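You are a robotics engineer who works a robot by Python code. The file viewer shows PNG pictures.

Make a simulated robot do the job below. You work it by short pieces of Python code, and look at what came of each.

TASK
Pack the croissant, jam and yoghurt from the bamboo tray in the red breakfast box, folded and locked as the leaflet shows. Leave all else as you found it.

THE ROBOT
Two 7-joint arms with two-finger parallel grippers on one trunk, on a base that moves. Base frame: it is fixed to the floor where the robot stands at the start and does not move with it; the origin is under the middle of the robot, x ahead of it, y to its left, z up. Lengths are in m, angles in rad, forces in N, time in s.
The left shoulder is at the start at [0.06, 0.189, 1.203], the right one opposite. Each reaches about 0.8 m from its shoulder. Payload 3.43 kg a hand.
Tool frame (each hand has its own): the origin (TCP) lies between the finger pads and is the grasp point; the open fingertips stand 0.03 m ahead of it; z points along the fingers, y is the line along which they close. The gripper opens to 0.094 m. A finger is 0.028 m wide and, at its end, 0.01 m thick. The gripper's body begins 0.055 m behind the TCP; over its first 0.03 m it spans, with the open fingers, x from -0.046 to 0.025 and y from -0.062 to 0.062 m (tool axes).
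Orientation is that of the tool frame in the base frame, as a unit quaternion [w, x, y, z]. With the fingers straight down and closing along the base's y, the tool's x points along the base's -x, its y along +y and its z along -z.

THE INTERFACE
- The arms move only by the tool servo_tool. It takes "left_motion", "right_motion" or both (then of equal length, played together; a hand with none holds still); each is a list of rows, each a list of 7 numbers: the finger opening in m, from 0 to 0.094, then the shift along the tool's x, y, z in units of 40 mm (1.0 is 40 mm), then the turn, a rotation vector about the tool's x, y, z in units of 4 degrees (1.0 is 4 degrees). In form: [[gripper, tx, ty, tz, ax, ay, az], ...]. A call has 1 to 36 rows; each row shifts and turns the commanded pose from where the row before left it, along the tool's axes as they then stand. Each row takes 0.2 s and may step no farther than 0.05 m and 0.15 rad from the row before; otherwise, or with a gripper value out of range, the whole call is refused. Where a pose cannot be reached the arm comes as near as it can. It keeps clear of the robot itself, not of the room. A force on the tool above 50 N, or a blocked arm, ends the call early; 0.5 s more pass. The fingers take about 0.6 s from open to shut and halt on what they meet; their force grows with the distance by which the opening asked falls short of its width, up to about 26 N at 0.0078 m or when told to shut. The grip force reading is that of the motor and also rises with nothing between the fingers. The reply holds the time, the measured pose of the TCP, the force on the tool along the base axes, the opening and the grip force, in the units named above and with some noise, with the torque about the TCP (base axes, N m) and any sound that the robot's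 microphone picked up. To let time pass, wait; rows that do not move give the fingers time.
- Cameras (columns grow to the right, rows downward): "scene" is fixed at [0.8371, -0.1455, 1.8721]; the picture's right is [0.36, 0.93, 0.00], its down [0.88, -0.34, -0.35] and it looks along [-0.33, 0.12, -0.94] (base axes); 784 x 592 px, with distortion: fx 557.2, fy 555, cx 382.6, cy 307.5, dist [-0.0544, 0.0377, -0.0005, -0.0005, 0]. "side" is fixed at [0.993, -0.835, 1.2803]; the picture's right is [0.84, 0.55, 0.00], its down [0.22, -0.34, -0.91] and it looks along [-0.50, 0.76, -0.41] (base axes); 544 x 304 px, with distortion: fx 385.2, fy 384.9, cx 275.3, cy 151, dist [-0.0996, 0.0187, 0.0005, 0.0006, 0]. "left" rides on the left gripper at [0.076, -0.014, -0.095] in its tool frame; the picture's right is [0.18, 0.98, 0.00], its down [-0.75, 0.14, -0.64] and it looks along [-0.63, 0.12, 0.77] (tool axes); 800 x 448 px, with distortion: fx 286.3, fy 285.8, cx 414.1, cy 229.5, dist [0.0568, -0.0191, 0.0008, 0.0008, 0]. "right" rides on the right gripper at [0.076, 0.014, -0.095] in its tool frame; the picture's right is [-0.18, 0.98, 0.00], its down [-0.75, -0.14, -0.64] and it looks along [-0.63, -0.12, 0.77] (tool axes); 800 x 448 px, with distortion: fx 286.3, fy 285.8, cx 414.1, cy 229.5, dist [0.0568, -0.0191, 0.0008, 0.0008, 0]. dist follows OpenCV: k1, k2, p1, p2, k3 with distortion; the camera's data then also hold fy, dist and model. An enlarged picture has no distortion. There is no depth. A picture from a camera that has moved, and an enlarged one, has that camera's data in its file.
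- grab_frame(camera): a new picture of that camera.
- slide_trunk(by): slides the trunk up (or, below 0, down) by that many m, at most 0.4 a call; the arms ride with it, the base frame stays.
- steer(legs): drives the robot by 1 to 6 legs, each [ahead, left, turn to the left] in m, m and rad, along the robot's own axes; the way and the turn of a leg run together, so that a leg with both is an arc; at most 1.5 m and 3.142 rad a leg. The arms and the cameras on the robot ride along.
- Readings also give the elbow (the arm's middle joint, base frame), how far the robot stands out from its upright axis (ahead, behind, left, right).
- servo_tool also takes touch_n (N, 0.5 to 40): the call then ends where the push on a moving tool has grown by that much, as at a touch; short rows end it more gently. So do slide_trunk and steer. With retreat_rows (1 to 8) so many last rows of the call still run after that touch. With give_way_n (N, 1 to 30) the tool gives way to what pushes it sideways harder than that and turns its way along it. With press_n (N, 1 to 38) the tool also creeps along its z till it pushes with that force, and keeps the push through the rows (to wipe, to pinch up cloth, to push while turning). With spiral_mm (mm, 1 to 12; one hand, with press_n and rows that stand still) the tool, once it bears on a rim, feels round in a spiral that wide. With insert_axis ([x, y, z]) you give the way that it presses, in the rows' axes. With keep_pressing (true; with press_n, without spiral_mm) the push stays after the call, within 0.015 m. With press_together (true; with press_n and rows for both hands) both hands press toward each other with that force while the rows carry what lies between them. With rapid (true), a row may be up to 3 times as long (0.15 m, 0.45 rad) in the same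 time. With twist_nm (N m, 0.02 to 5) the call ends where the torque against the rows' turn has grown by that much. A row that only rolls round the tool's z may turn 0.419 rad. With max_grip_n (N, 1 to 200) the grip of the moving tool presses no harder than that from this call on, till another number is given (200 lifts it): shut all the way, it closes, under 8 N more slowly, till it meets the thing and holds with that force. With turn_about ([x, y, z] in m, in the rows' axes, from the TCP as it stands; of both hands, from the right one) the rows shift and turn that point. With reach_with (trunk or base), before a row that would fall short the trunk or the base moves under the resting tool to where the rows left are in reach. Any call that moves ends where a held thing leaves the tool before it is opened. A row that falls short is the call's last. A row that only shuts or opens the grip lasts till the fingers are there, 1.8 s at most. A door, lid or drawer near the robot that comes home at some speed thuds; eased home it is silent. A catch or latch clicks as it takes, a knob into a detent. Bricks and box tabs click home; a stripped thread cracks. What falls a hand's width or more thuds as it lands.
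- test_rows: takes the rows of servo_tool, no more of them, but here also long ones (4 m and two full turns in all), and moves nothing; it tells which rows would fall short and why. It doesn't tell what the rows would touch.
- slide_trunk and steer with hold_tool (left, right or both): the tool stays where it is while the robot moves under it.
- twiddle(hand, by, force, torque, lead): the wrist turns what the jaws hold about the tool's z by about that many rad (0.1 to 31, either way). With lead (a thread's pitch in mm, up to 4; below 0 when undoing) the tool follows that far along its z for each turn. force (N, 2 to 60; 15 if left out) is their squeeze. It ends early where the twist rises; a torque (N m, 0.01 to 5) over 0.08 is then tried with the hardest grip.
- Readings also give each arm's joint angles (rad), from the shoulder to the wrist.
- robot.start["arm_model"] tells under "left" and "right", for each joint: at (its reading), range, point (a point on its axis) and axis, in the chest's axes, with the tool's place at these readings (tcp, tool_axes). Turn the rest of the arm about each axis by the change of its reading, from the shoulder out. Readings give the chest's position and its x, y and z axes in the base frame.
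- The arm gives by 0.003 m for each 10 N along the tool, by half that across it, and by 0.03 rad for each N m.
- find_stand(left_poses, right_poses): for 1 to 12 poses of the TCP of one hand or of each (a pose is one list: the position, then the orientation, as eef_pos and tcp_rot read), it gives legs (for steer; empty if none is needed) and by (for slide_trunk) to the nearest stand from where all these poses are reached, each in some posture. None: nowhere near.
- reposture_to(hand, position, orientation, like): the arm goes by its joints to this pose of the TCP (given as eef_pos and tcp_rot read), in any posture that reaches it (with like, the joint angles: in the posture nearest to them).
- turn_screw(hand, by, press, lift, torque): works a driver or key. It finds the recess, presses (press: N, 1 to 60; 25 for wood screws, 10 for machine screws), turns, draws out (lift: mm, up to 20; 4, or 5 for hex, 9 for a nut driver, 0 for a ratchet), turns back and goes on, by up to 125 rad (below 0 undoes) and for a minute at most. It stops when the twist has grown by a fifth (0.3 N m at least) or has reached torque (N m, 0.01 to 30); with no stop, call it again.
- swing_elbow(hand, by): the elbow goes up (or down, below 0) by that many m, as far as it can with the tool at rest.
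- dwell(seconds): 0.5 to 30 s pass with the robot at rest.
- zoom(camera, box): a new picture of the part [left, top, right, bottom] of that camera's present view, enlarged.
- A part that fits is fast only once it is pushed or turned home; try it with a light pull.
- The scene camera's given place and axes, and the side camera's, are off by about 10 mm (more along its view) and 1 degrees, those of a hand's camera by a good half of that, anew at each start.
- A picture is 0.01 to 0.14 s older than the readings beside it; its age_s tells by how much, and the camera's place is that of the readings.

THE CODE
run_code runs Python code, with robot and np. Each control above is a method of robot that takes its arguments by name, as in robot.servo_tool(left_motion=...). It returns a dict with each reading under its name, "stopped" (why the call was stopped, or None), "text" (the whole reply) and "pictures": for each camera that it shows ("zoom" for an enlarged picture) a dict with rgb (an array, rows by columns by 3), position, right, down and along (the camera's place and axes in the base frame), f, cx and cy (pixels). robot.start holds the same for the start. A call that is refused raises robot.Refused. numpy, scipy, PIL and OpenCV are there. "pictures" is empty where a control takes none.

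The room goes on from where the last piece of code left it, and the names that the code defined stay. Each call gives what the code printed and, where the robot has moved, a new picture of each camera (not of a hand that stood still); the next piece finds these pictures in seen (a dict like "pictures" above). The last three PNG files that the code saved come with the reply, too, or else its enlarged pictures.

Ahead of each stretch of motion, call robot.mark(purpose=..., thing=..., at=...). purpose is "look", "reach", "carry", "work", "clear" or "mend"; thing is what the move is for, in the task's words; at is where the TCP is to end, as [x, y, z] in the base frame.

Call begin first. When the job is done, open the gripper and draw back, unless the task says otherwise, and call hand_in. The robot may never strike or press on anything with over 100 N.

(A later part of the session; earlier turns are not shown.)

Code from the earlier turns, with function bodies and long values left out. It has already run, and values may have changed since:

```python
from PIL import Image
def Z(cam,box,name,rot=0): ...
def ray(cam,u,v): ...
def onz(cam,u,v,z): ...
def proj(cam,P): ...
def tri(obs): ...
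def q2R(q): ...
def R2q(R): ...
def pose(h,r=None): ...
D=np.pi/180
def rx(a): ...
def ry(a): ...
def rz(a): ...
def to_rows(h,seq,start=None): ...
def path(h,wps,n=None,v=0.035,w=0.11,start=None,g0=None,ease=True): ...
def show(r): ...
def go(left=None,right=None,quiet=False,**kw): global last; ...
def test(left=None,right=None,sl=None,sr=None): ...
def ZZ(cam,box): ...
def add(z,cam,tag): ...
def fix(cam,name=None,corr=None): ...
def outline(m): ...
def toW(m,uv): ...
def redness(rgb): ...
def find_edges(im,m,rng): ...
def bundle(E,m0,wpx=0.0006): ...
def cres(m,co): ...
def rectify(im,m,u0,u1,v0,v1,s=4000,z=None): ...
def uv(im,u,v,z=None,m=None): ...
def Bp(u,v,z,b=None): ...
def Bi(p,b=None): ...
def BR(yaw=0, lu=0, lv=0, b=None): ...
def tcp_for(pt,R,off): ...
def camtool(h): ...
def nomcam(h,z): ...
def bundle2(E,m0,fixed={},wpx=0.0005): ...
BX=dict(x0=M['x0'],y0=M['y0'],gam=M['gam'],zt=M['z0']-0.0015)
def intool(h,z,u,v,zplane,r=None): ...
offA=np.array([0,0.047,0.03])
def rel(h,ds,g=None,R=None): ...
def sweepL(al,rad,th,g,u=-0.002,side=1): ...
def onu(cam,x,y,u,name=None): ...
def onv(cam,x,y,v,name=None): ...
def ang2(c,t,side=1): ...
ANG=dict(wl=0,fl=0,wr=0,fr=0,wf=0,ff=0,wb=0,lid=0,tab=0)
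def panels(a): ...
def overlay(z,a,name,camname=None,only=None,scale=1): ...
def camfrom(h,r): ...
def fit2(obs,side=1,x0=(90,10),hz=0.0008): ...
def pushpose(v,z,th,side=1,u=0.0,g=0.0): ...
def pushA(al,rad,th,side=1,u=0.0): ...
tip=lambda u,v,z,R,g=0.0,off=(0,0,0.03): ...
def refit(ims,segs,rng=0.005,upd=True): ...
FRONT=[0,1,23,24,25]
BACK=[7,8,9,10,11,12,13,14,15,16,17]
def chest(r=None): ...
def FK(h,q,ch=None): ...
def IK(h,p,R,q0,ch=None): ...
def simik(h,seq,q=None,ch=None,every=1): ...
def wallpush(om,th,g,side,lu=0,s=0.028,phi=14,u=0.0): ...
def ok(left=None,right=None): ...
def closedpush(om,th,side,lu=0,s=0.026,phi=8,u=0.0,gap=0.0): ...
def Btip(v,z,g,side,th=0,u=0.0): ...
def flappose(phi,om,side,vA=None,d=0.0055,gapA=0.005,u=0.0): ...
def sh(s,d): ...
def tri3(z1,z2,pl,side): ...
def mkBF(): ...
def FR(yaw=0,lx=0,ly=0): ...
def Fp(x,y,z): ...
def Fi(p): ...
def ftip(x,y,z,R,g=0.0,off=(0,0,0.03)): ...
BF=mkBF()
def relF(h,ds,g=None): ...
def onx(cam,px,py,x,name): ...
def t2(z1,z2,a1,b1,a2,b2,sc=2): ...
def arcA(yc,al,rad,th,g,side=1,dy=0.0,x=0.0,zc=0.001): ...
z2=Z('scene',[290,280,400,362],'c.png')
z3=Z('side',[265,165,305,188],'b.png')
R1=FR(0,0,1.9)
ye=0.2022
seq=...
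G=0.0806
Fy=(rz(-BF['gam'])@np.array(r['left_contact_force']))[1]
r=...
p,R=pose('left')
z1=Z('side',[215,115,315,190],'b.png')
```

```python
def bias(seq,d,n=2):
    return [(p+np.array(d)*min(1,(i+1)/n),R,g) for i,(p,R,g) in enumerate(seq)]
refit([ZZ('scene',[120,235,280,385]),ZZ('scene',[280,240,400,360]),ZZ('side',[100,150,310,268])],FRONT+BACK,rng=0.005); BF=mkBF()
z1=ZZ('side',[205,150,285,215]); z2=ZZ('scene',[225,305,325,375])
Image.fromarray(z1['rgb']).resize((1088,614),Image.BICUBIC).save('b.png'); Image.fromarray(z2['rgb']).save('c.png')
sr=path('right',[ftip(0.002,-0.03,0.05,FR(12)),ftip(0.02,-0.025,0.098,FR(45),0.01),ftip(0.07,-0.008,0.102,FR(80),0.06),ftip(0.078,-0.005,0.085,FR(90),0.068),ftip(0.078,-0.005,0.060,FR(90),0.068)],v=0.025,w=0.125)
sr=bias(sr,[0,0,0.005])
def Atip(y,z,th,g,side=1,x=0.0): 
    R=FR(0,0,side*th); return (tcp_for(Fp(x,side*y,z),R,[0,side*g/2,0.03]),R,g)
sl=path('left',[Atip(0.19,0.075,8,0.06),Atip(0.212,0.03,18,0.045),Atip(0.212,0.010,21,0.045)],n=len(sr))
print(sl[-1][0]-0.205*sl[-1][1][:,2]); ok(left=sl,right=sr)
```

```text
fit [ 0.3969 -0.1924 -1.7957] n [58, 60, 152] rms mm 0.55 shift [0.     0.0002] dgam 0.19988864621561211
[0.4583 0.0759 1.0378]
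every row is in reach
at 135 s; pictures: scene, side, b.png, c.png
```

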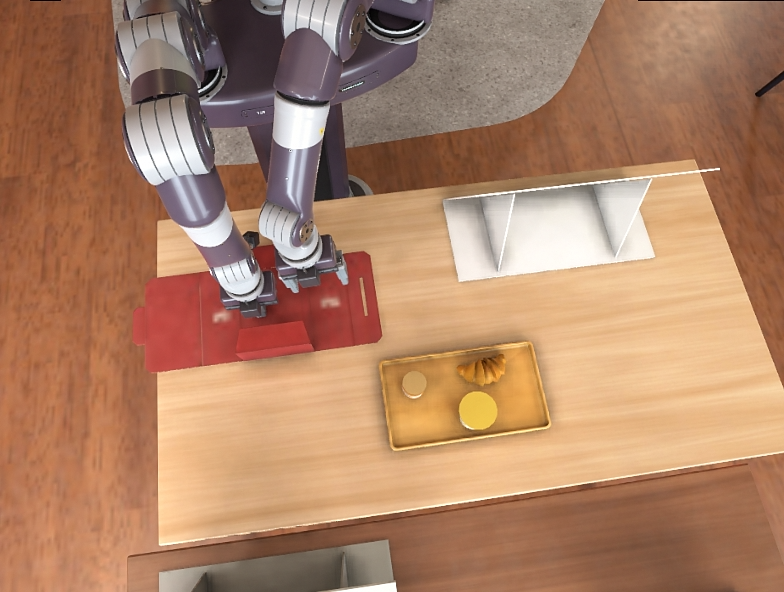

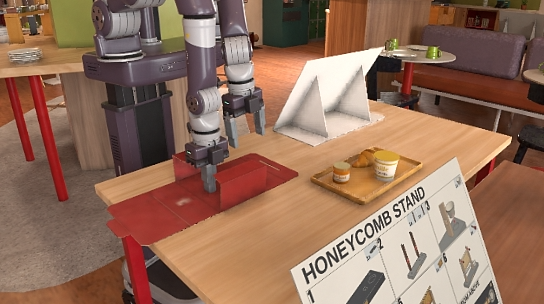

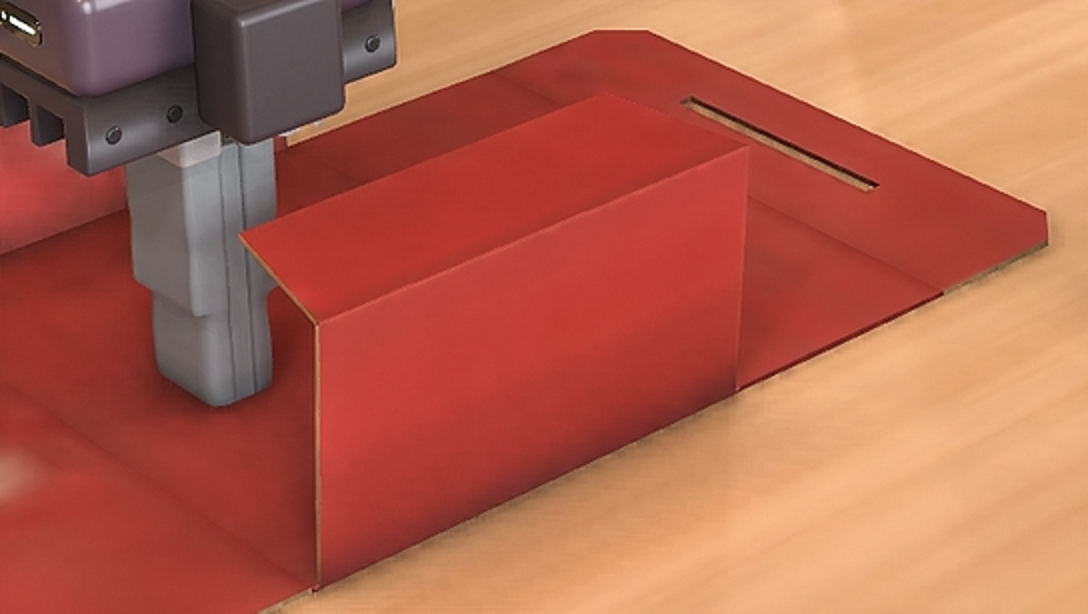

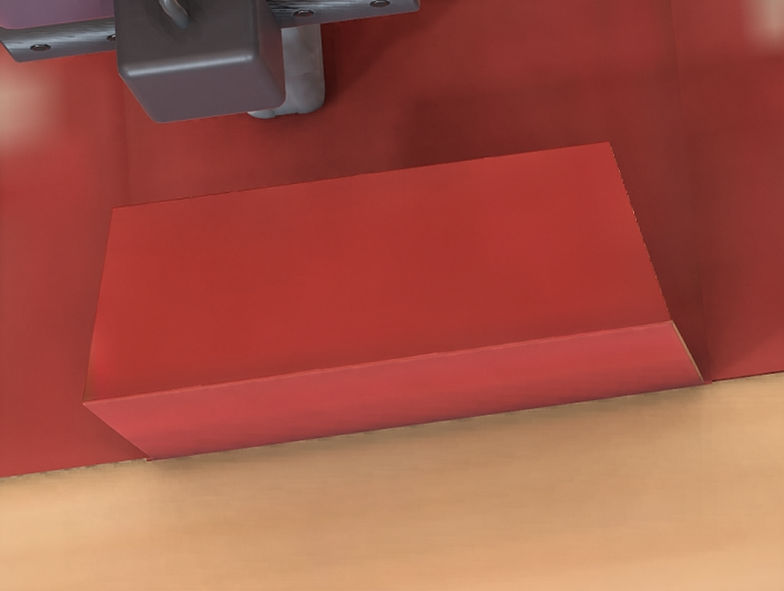

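```python
Pt=t2(z1,z2,240,235,113,208)[0]; Pc=t2(z1,z2,318,323,84,402)[0]; Pb=t2(z1,z2,317,588,150,459)[0]; print(Pt,Pc,Pb)
xm=(Pt[0]+Pc[0]+0.001)/2; zt_=min(Pt[2],Pc[2])-0.014; print(xm,zt_)
sr=path('right',[ftip(0.002,-0.03,0.05,FR(12)),ftip(0.02,-0.025,0.102,FR(45),0.01),ftip(xm-0.008,-0.008,0.106,FR(80),0.06),ftip(xm,-0.005,0.09,FR(90),0.068),ftip(xm,-0.005,zt_,FR(90),0.068)],v=0.025,w=0.125)
sr=bias(sr,[0,0,0.005])
sl=path('left',[Atip(0.19,0.075,8,0.06),Atip(0.212,0.03,17,0.045),Atip(0.212,0.010,20,0.045)],n=len(sr))
if ok(left=sl,right=sr):
    robot.mark(purpose='mend',thing='side flap of the red box (to tip the box and get under the slotted flap)',at=[float(x) for x in sr[-1][0]])
    r=go(left=sl,right=sr)
p,R=pose('right'); print(Fi(p+R@[0,0,0.03])); p,R=pose('left'); print('A',Fi(p+R@[0,r['left_width']/2,0.03]))
```

```text
[ 0.0619 -0.0579  0.0774] [ 0.1069 -0.0678  0.075 ] [ 0.1011 -0.069   0.0006]
0.08489266707367212 0.061016867661656274
every row is in reach
left [0.4403 0.0041 0.8452] z-axis [-0.0825 -0.3316 -0.9398] y-axis [ 0.2054  0.9171 -0.3416] F [0.3, 0.4, 0.7] M [-0.02, 0.0, 0.02] w 0.0455 gf 0.0
right [ 0.4794 -0.2147  0.8906] z-axis [-0.0019 -0.0041 -1.    ] y-axis [-0.9747  0.2235  0.0009] F [0.4, -0.1, 0.5] M [0.02, 0.0, 0.0] w 0.0679 gf 0.1
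t 138.9 stopped None
left joints allow a turn about the tool's z of: [2.618, -3.84] | right joints allow a turn about the tool's z of: [4.363, -1.571]
[ 0.0853 -0.0035  0.0603]
A [-0.0018  0.2124  0.0089]
at 139 s; pictures: scene, right, left, side
```

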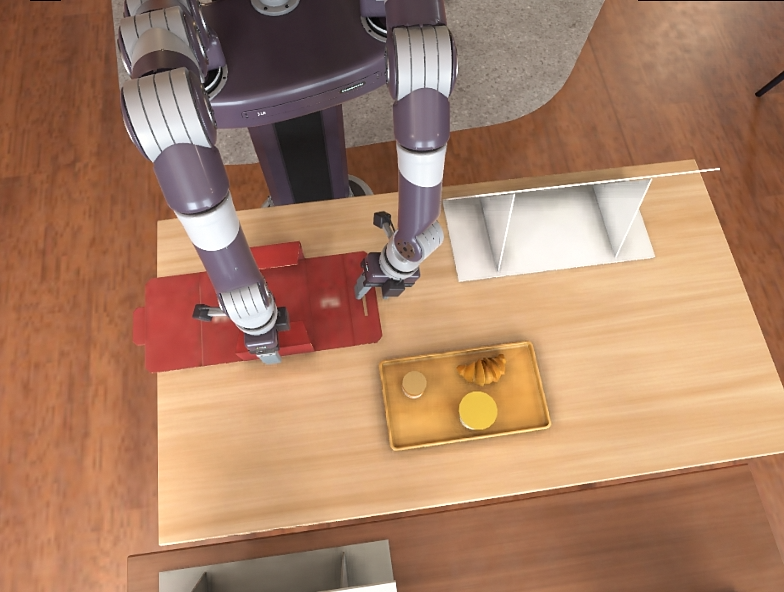

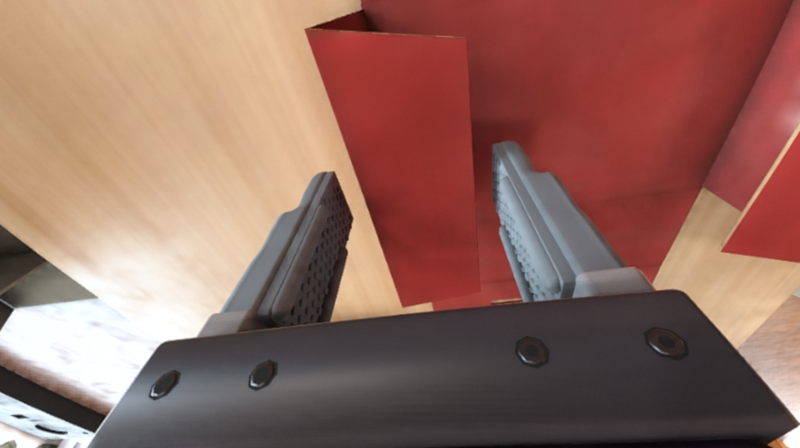

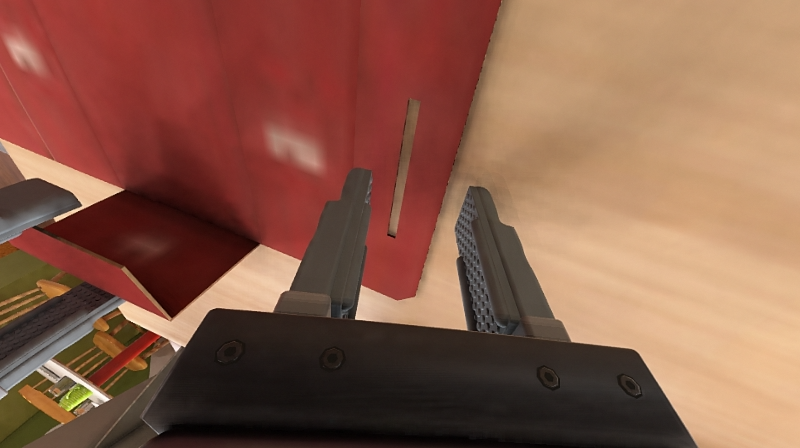

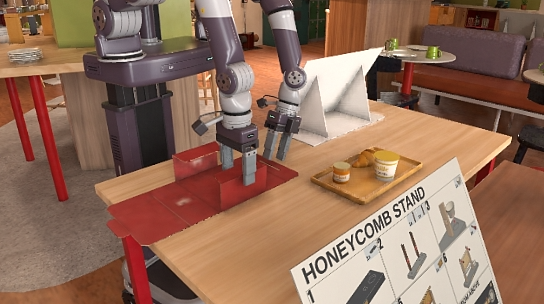

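```python
p,R=pose('right'); pR0,RR0=p.copy(),R.copy()
def pitched(a,g):
    Rw=rz(BF['gam'])@rx(a*D)@rz(-BF['gam']); o=Fp(0,-0.07,0.001)
    return (o+Rw@(pR0-o),Rw@RR0,g)
sr=[(p,R,g) for g in (0.055,0.0425,0.0425,0.0425)]+[pitched(a,0.0425) for a in (1,2.7,4.7,6.6,7.7,8)]
sl=[Atip(0.212,0.009,20,g) for g in (0.057,0.07,0.082,0.09)]
if ok(left=sl,right=sr):
    robot.mark(purpose='work',thing='tip the red box to raise its slotted flap',at=[float(x) for x in sr[-1][0]])
    r=go(left=sl,right=sr)
z1=Z('side',[215,120,315,195],'b.png'); Image.fromarray(z1['rgb']).resize((1088,614),Image.BICUBIC).save('b.png'); z2=Z('scene',[290,280,400,362],'c.png')
```

```text
every row is in reach
left [ 0.4384 -0.0173  0.8532] z-axis [-0.0745 -0.3325 -0.9401] y-axis [ 0.2169  0.9148 -0.3407] F [0.0, 0.2, 1.0] M [-0.03, 0.0, 0.01] w 0.0906 gf 0.0
right [ 0.4759 -0.2286  0.8992] z-axis [ 0.0345  0.1324 -0.9906] y-axis [-0.9758  0.2186 -0.0048] F [0.4, -0.3, 0.4] M [0.03, -0.01, 0.01] w 0.0452 gf 7.6
t 141.2 stopped None
left joints allow a turn about the tool's z of: [2.618, -3.84] | right joints allow a turn about the tool's z of: [4.887, -1.047]
at 141 s; pictures: scene, right, left, side, b.png, c.png
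```

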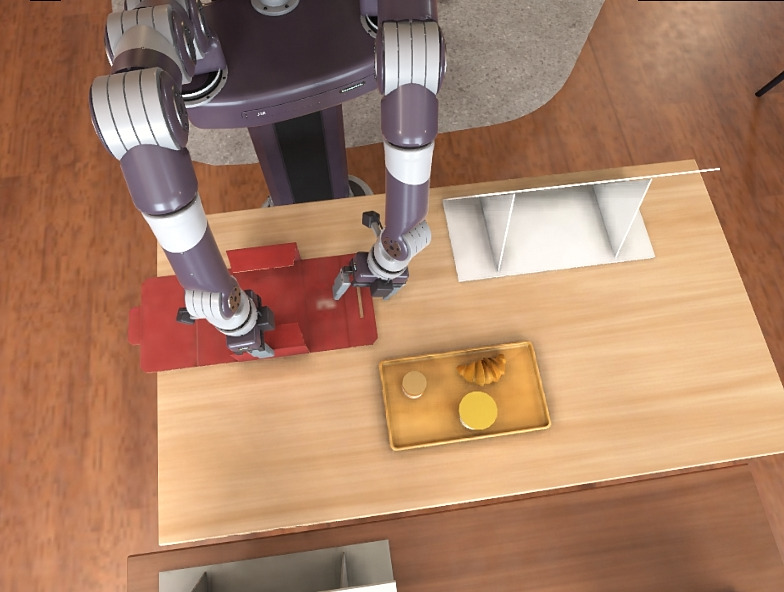

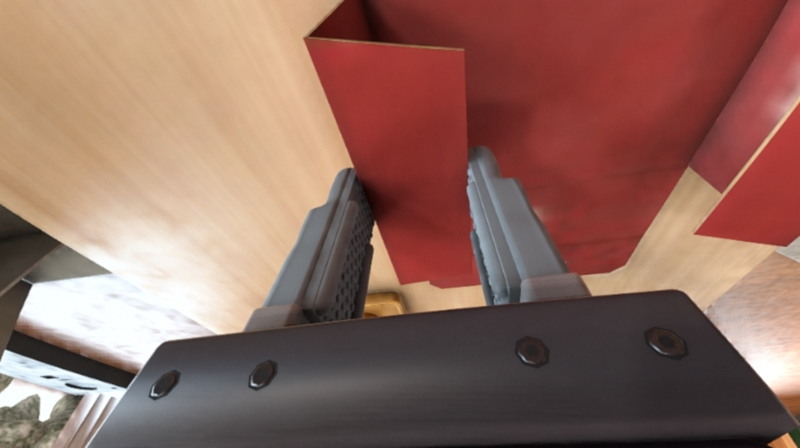

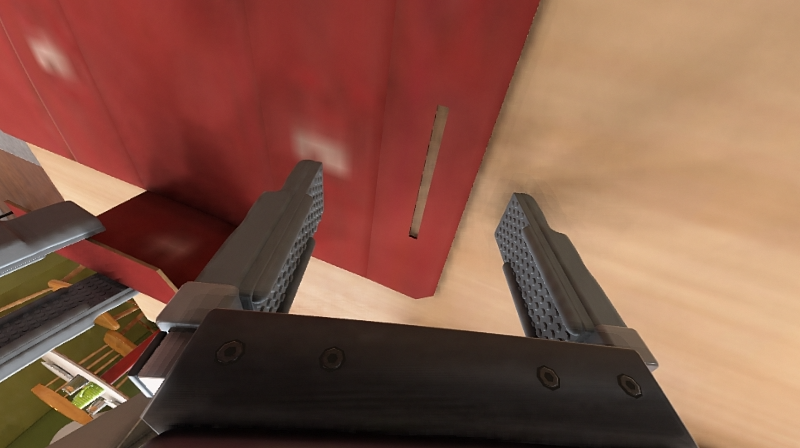

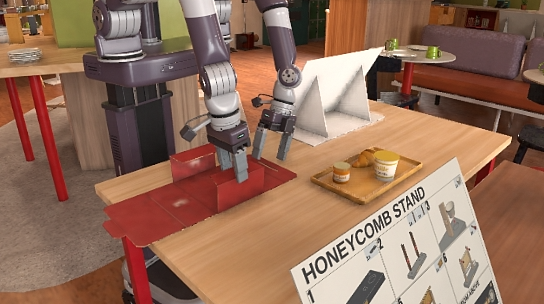

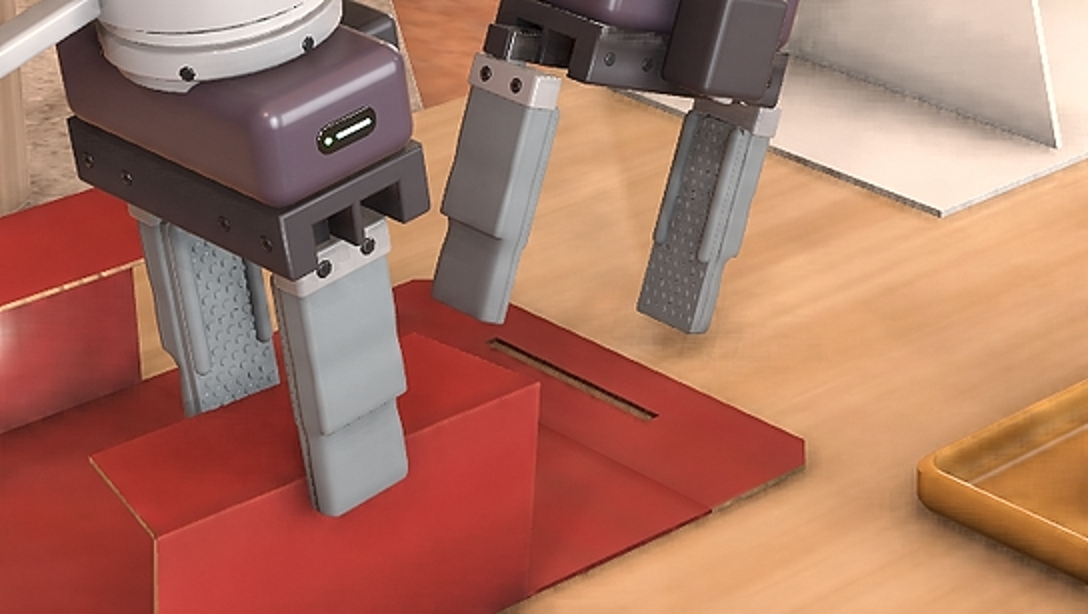

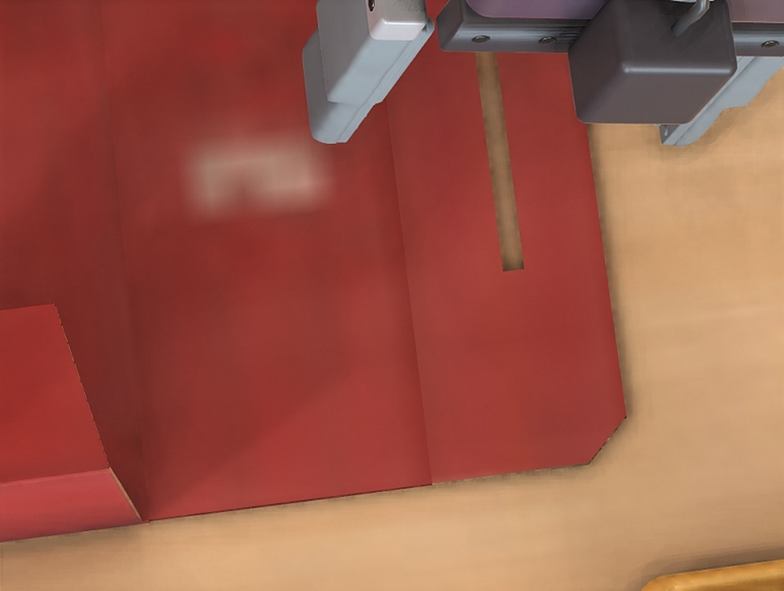

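```python
p,R=pose('right')
sr=[(p+rz(BF['gam'])@np.array([-0.003*k*k,0,0.027*k]),R,0.0425) for k in (0.1,0.35,0.65,0.9,1.0)]
sl=[Atip(0.212-0.004*k,0.009,20,0.094,x=0.055*k) for k in (0.1,0.35,0.65,0.9,1.0)]
if ok(left=sl,right=sr):
    robot.mark(purpose='work',thing='tip the red box to raise its slotted flap',at=[float(x) for x in sr[-1][0]])
    r=go(left=sl,right=sr)
z1=Z('side',[215,120,315,195],'b.png'); Image.fromarray(z1['rgb']).resize((1088,614),Image.BICUBIC).save('b.png'); z2=Z('scene',[290,280,400,362],'c.png')
p,R=pose('left'); print('A',Fi(p+R@[0,r['left_width']/2,0.03]))
```

```text
every row is in reach
left [ 0.4901 -0.0346  0.8537] z-axis [-0.0789 -0.332  -0.94  ] y-axis [ 0.208   0.9167 -0.3412] F [-0.1, -0.1, -0.6] M [-0.01, -0.02, 0.01] w 0.094 gf 0.0
right [ 0.4742 -0.2279  0.9263] z-axis [ 0.0262  0.1334 -0.9907] y-axis [-0.9756  0.2196  0.0038] F [0.0, 0.1, -0.9] M [-0.08, 0.02, 0.02] w 0.0452 gf 7.4
t 142.7 stopped None
left joints allow a turn about the tool's z of: [2.618, -3.491] | right joints allow a turn about the tool's z of: [4.712, -1.047]
A [0.0555 0.2086 0.0092]
at 143 s; pictures: scene, right, left, side, b.png, c.png
```

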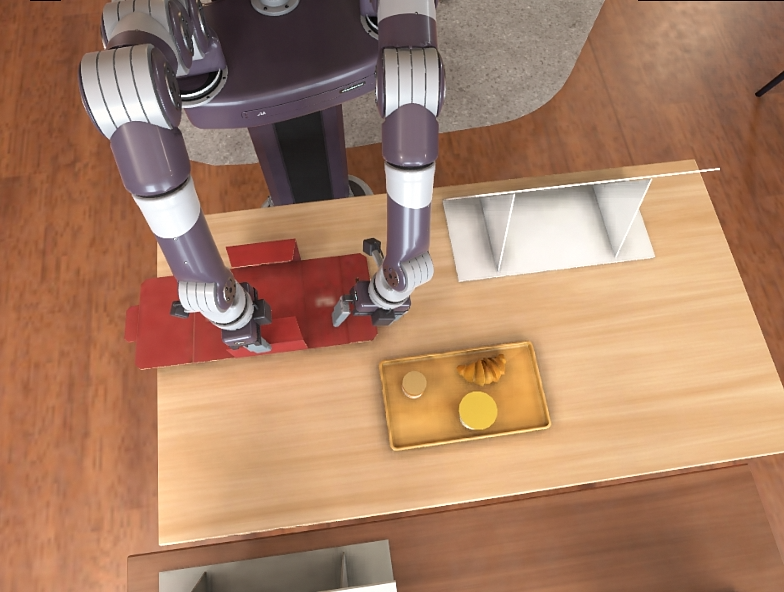

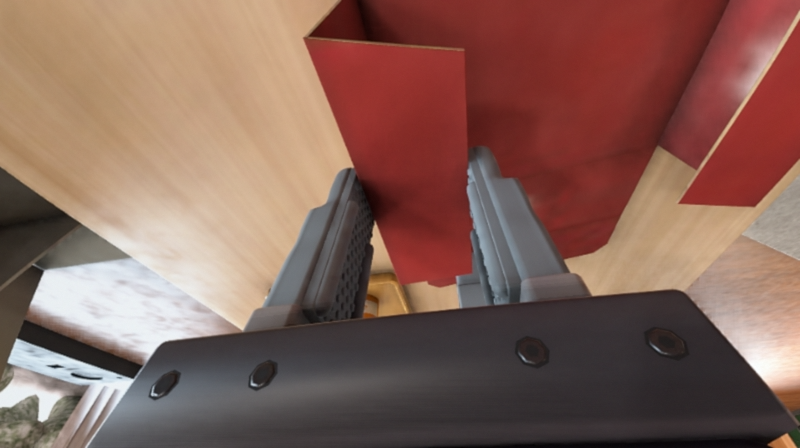

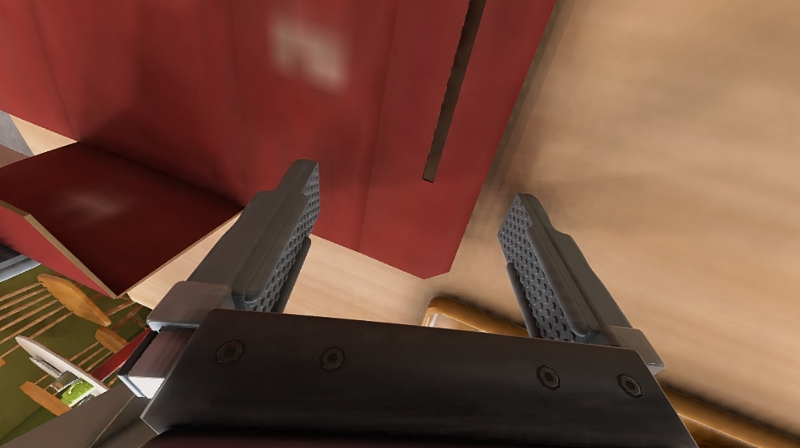

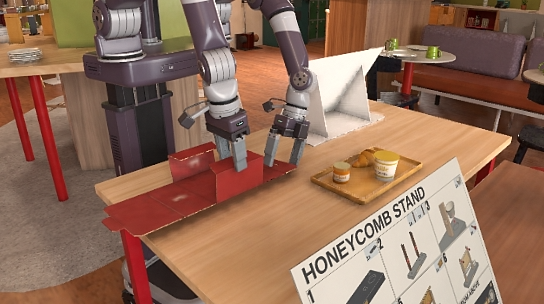

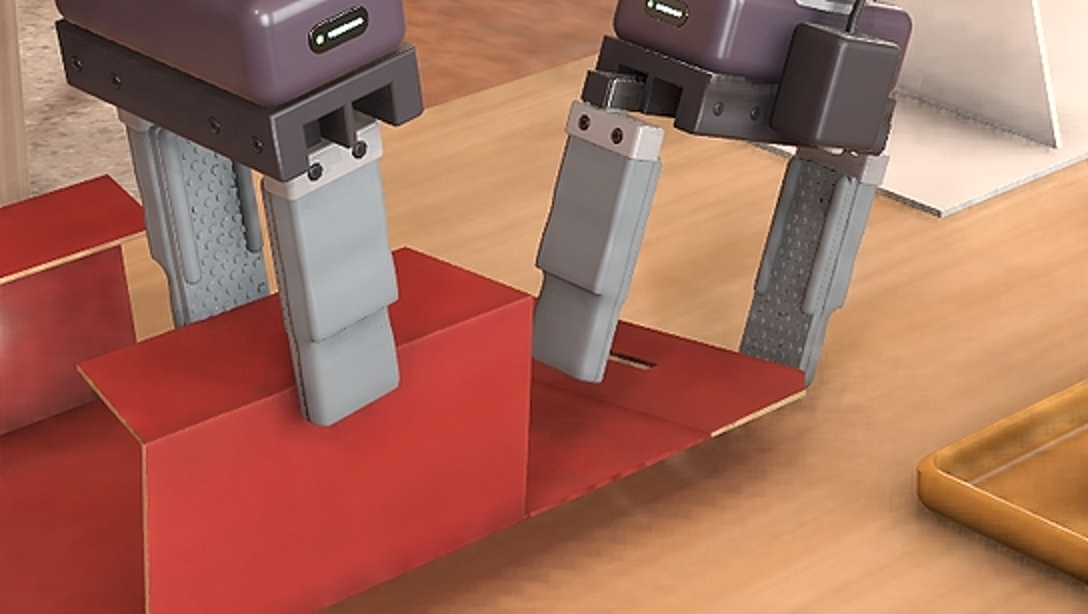

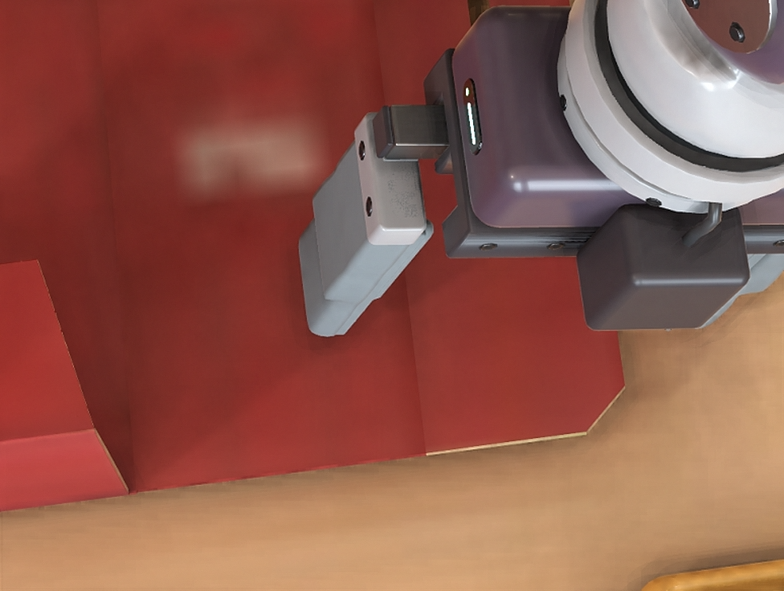

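```python
Q=[t2(z1,z2,*k) for k in [(804,371,624,386),(805,390,586,432),(711,433,426,453),(527,516,130,493)]]
for q in Q: print(q)
lc=seen['left']; print(onx(lc,449,271,Q[0][0][0],'left'))
```

```text
(array([0.0904, 0.1923, 0.0274]), [0.0001, 0.0001])
(array([0.1021, 0.1804, 0.0287]), [0.0002, 0.0002])
(array([0.1018, 0.1375, 0.0282]), [0.0001, 0.0001])
(array([0.1021, 0.0587, 0.0285]), [0.0003, 0.0003])
[0.0904 0.1926 0.0263]
at 143 s; pictures: none, as the robot has not moved
```

```python
yh=0.0595; Lc=0.1323
def chainpose(al,h,ov,th,g,dL=0.0,x=0.055):
    P=np.array([yh+(Lc+dL)*np.cos(al*D),h+(Lc+dL)*np.sin(al*D)]); A=P-ov*np.array([np.sin(th*D),np.cos(th*D)])
    return Atip(A[0],A[1],th,g,x=x)
p,R=pose('right')
sl=[Atip(0.203,0.0075,20,0.094,x=0.055),Atip(0.195,0.0062,20,0.094,x=0.055),Atip(0.189,0.006,20,0.094,x=0.055),chainpose(0,0.0197,0.0146,20,0.094,-0.0005)]
sr=[(p,R,0.0425)]*4
dz=0.0345
for k,al,th,g in [(0.08,2,20,.094),(0.3,6.5,20.5,.092),(0.55,12,21,.085),(0.8,18,22,.078),(0.95,24,23,.07),(1,30,24,.06)]:
    sr.append((p+rz(BF['gam'])@np.array([0.003*k,0,-dz*k]),R,0.0425)); sl.append(chainpose(al,0.0197*(1-k)+0.0003*k,0.0146,th,g,-0.001))
for al,ov,th,g in [(37,.016,26,.05),(44,.0175,28,.04),(50,.019,29,.03),(55,.019,30,.022),(57,.019,30,.018)]:
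    sl.append(chainpose(al,0.0005,ov,th,g,-0.001))
if ok(left=sl,right=sr):
    robot.mark(purpose='work',thing='fold up the slotted front wall',at=[float(x) for x in sl[-1][0]])
    r=go(left=sl,right=sr)
z1=Z('side',[215,110,315,195],'b.png'); Image.fromarray(z1['rgb']).resize((1088,614),Image.BICUBIC).save('b.png'); z2=Z('scene',[270,280,380,362],'c.png')
p,R=pose('left'); print('A',Fi(p+R@[0,r['left_width']/2,0.03]))
```

```text
every row is in reach
left [ 0.4783 -0.0783  0.925 ] z-axis [-0.1121 -0.4907 -0.8641] y-axis [ 0.1941  0.842  -0.5033] F [0.3, 1.5, 0.0] M [0.03, 0.02, 0.03] w 0.018 gf 0.6
right [ 0.479  -0.2289  0.8941] z-axis [ 0.0346  0.1325 -0.9906] y-axis [-0.9755  0.2201 -0.0047] F [1.1, -2.5, 4.9] M [-0.09, -0.1, 0.04] w 0.0452 gf 7.7
t 146.2 stopped None
left joints allow a turn about the tool's z of: [2.618, -3.491] | right joints allow a turn about the tool's z of: [4.887, -1.047]
A [0.0539 0.1221 0.0942]
at 146 s; pictures: scene, right, left, side, b.png, c.png
```

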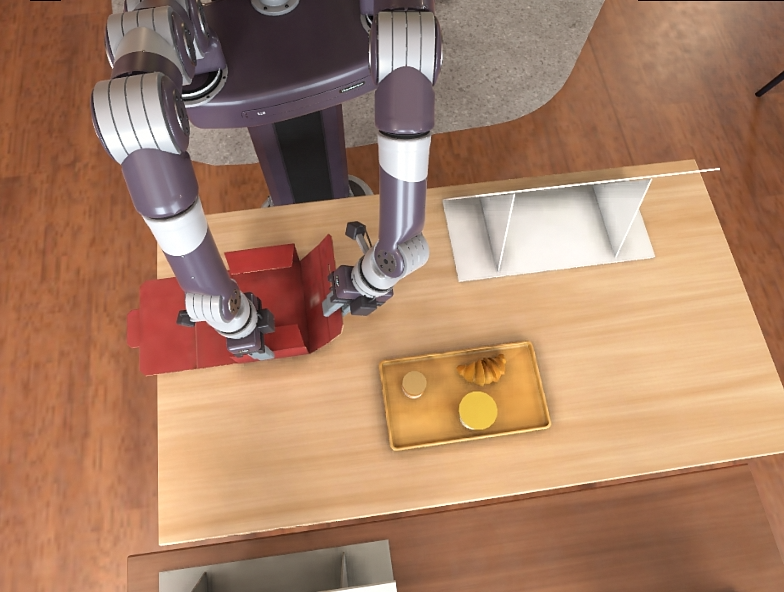

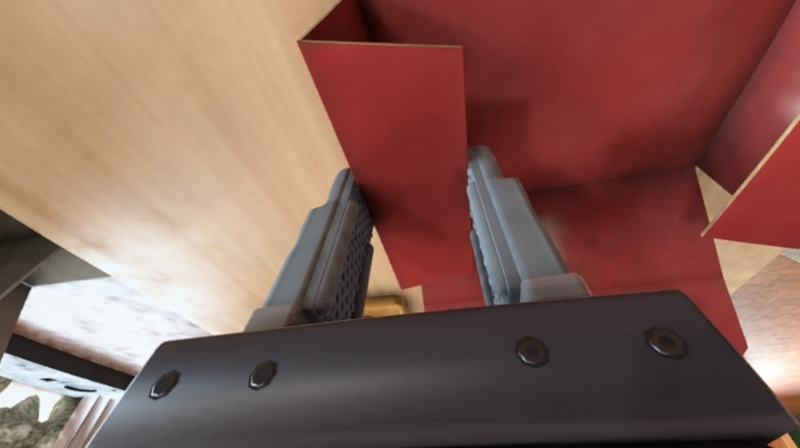

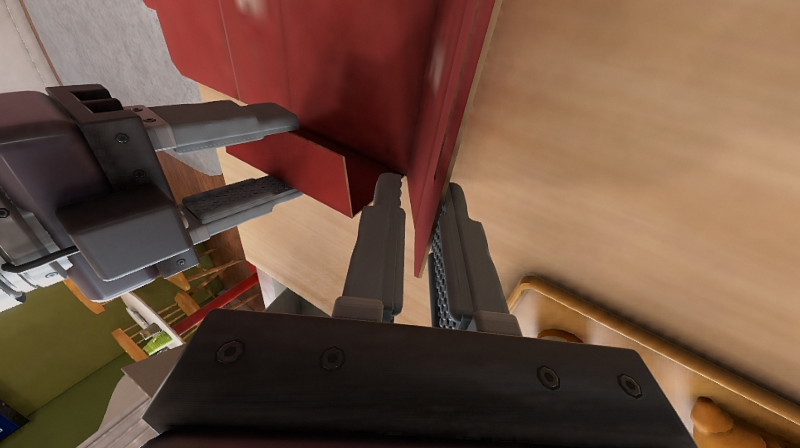

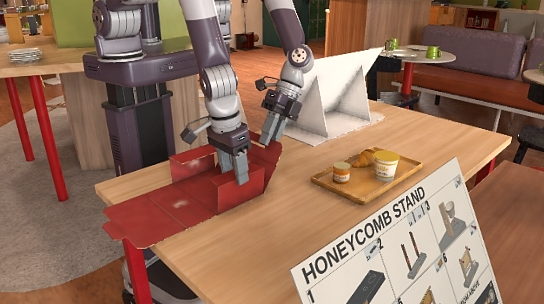

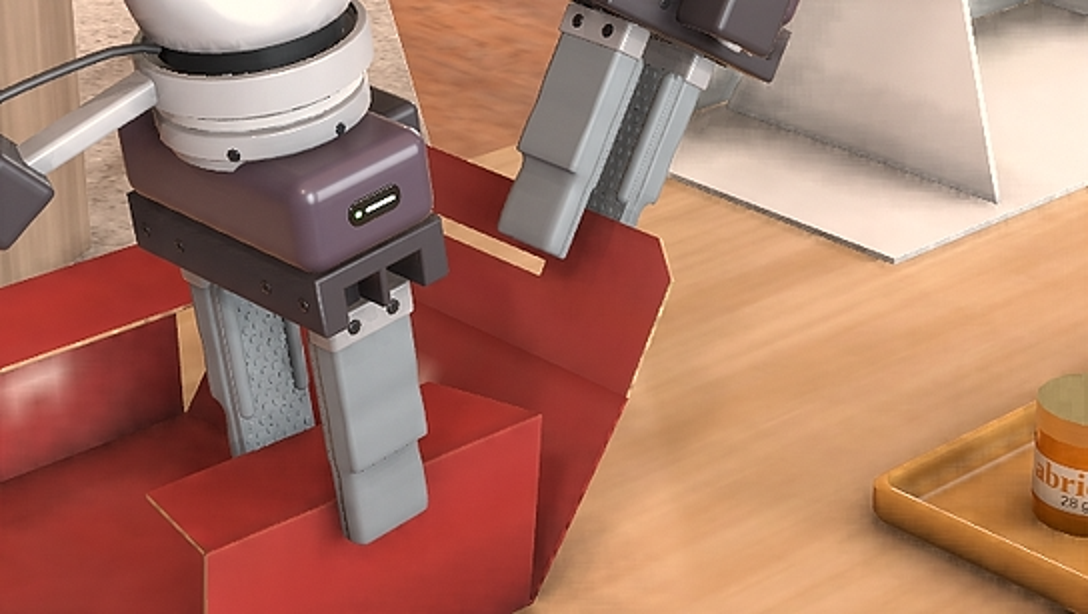

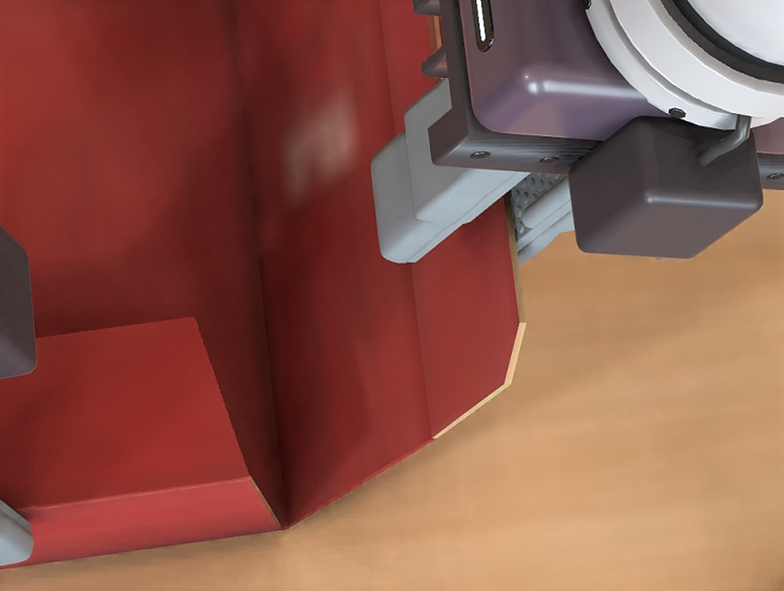

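```python
zs=[ZZ('scene',[115,245,275,385]),ZZ('side',[95,170,240,260])]
BX['x0'],BX['y0']=Fp(0.002,-0.0105,0)[:2]
refit(zs,BACK,rng=0.006); BF=mkBF()
Q=[t2(z1,z2,*k) for k in [(659,237,522,323),(670,282,508,385),(627,397,434,438),(533,603,285,527)]]
for q in Q: print(q)
print('wall',np.degrees(np.arctan2(Q[2][0][2]-0.001,Q[2][0][1]-Q[3][0][1])),'flap',np.degrees(np.arctan2(Q[0][0][2]-Q[2][0][2],Q[0][0][1]-Q[2][0][1])))
p,R=pose('left'); print('A',Fi(p+R@[0,0.009,0.03]))
ANG.update(wl=86,fl=91,wr=88,fr=91,wf=55,ff=8)
overlay(ZZ('scene',[115,215,400,400]),ANG,'a.png'); overlay(ZZ('side',[95,130,310,260]),ANG,'b.png',scale=2)
```

```text
fit [ 0.3987 -0.204  -1.7991] n [49, 78] rms mm 0.5 shift [0.0004 0.0023] dgam -0.1926312386084662
(array([0.0865, 0.1421, 0.1109]), [0.0004, 0.0004])
(array([0.0982, 0.1364, 0.0993]), [0.0006, 0.0006])
(array([0.0986, 0.1152, 0.0627]), [0.0001, 0.0001])
(array([ 0.0993,  0.0697, -0.0001]), [0.0004, 0.0004])
wall 53.60347323853417 flap 60.8105925864998
A [0.0492 0.1331 0.0942]
at 146 s; pictures: a.png, b.png
```

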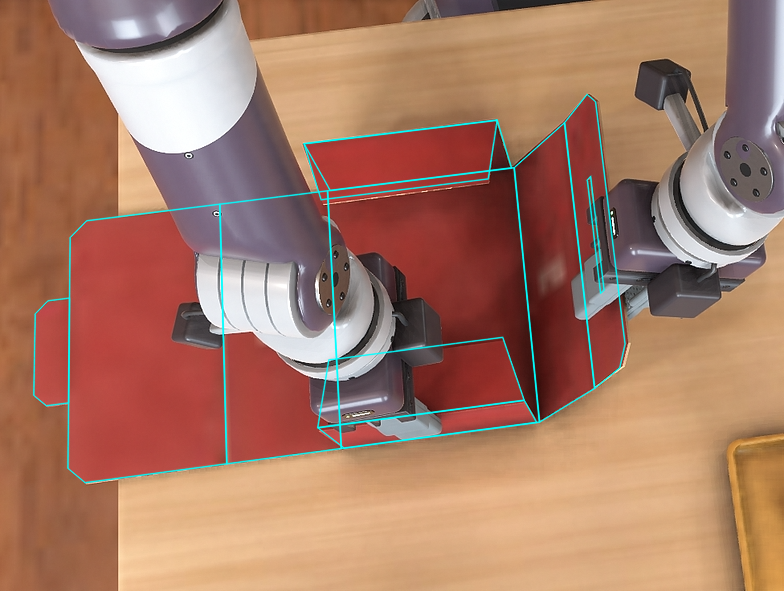

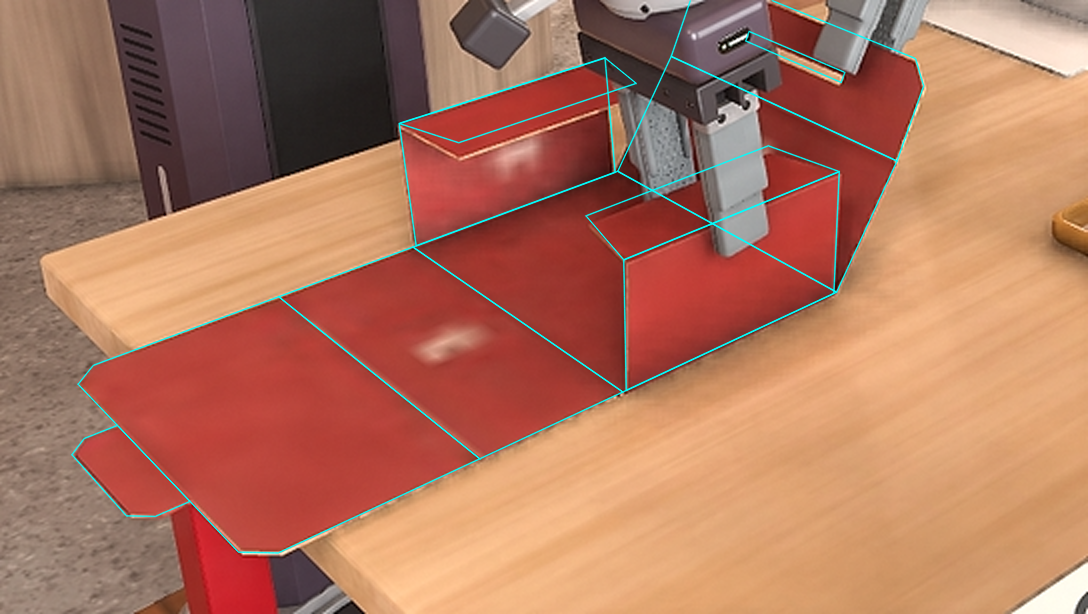

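```python
p,R=pose('left'); A=Fi(p+R@[0,0.009,0.03]); xL=A[0]
def crs(om): return np.array([0.07+0.0775*np.cos(om*D),0.0008+0.0775*np.sin(om*D)])
def pinchF(om,ps,g=0.001,s=0.036):
    P=crs(om)+s*np.array([np.cos(ps*D),np.sin(ps*D)]); R=FR(0,0,90-ps)
    return (tcp_for(Fp(xL,P[0],P[1]),R,[0,0,0.03]),R,g)
def pushF(om,ps,th,g,s=0.036):
    n=np.array([np.sin(ps*D),-np.cos(ps*D)]); P=crs(om)+s*np.array([np.cos(ps*D),np.sin(ps*D)])+n*(0.001+max(0,-0.01*np.sin((ps+th)*D)))
    return Atip(P[0],P[1],th,g,x=xL)
print(p,pushF(53.6,60.8,30,0.018)[0])
sl=[pushF(53.6,60.8,29.5,0.009),pinchF(53.6,60.8),pinchF(53.6,60.8)]
sl+=[pinchF(om,ps) for om,ps in [(51,63),(45,68),(37,74),(28,80),(19,85),(11,89),(5,92),(3,95)]]
sl+=[pushF(*k) for k in [(2,99,-4,0.012),(2,106,1,0.022),(1.5,116,6,0.028),(1,127,11,0.03),(1,138,14,0.03),(0.5,148,15,0.03),(0.5,156,15,0.03)]]
sl2=[pushF(0,ps,14,0.03) for ps in (160,163.5,166.5,169,171,172.5)]
if ok(left=sl+sl2):
    robot.mark(purpose='work',thing='crease the slotted front flap',at=[float(x) for x in sl2[-1][0]])
    r=go(left=sl,quiet=True); err=Fi(pose('left')[0])-Fi(sl[-1][0]); print(r['stopped'],r['left_contact_force'],err)
    if r['stopped'] is None and np.linalg.norm(err)<0.004: r=go(left=sl2,touch_n=3.5)
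z1=Z('side',[215,130,315,205],'b.png'); Image.fromarray(z1['rgb']).resize((1088,614),Image.BICUBIC).save('b.png'); z2=Z('scene',[270,280,380,362],'c.png')
```

```text
[ 0.4783 -0.0783  0.925 ] [ 0.4786 -0.0771  0.9249]
every row is in reach
None [0.3, 2.5, 1.7] [0.0004 0.0002 0.001 ]
left [ 0.4696 -0.1142  0.842 ] z-axis [-0.0554 -0.2353 -0.9703] y-axis [ 0.2233  0.9443 -0.2418] F [0.3, 1.5, 2.1] M [0.1, -0.07, 0.02] w 0.0304 gf 1.3
right [ 0.4787 -0.23    0.8924] z-axis [ 0.0306  0.1343 -0.9905] y-axis [-0.9755  0.2198 -0.0003] F [-1.1, -0.3, -0.3] M [-0.02, 0.0, -0.03] w 0.0452 gf 8.3
t 152.3 stopped stopped in row 6 (left hand): the force on the tool changed by as much as was asked; the commanded pose now lies on the row's line, as far along as the tool got
left joints allow a turn about the tool's z of: [2.967, -2.967] | stopped in row 6 (left hand): the force on the tool changed by as much as was asked; the commanded pose now lies on the row's line, as far along as the tool got
at 152 s; pictures: scene, left, side, b.png, c.png
```

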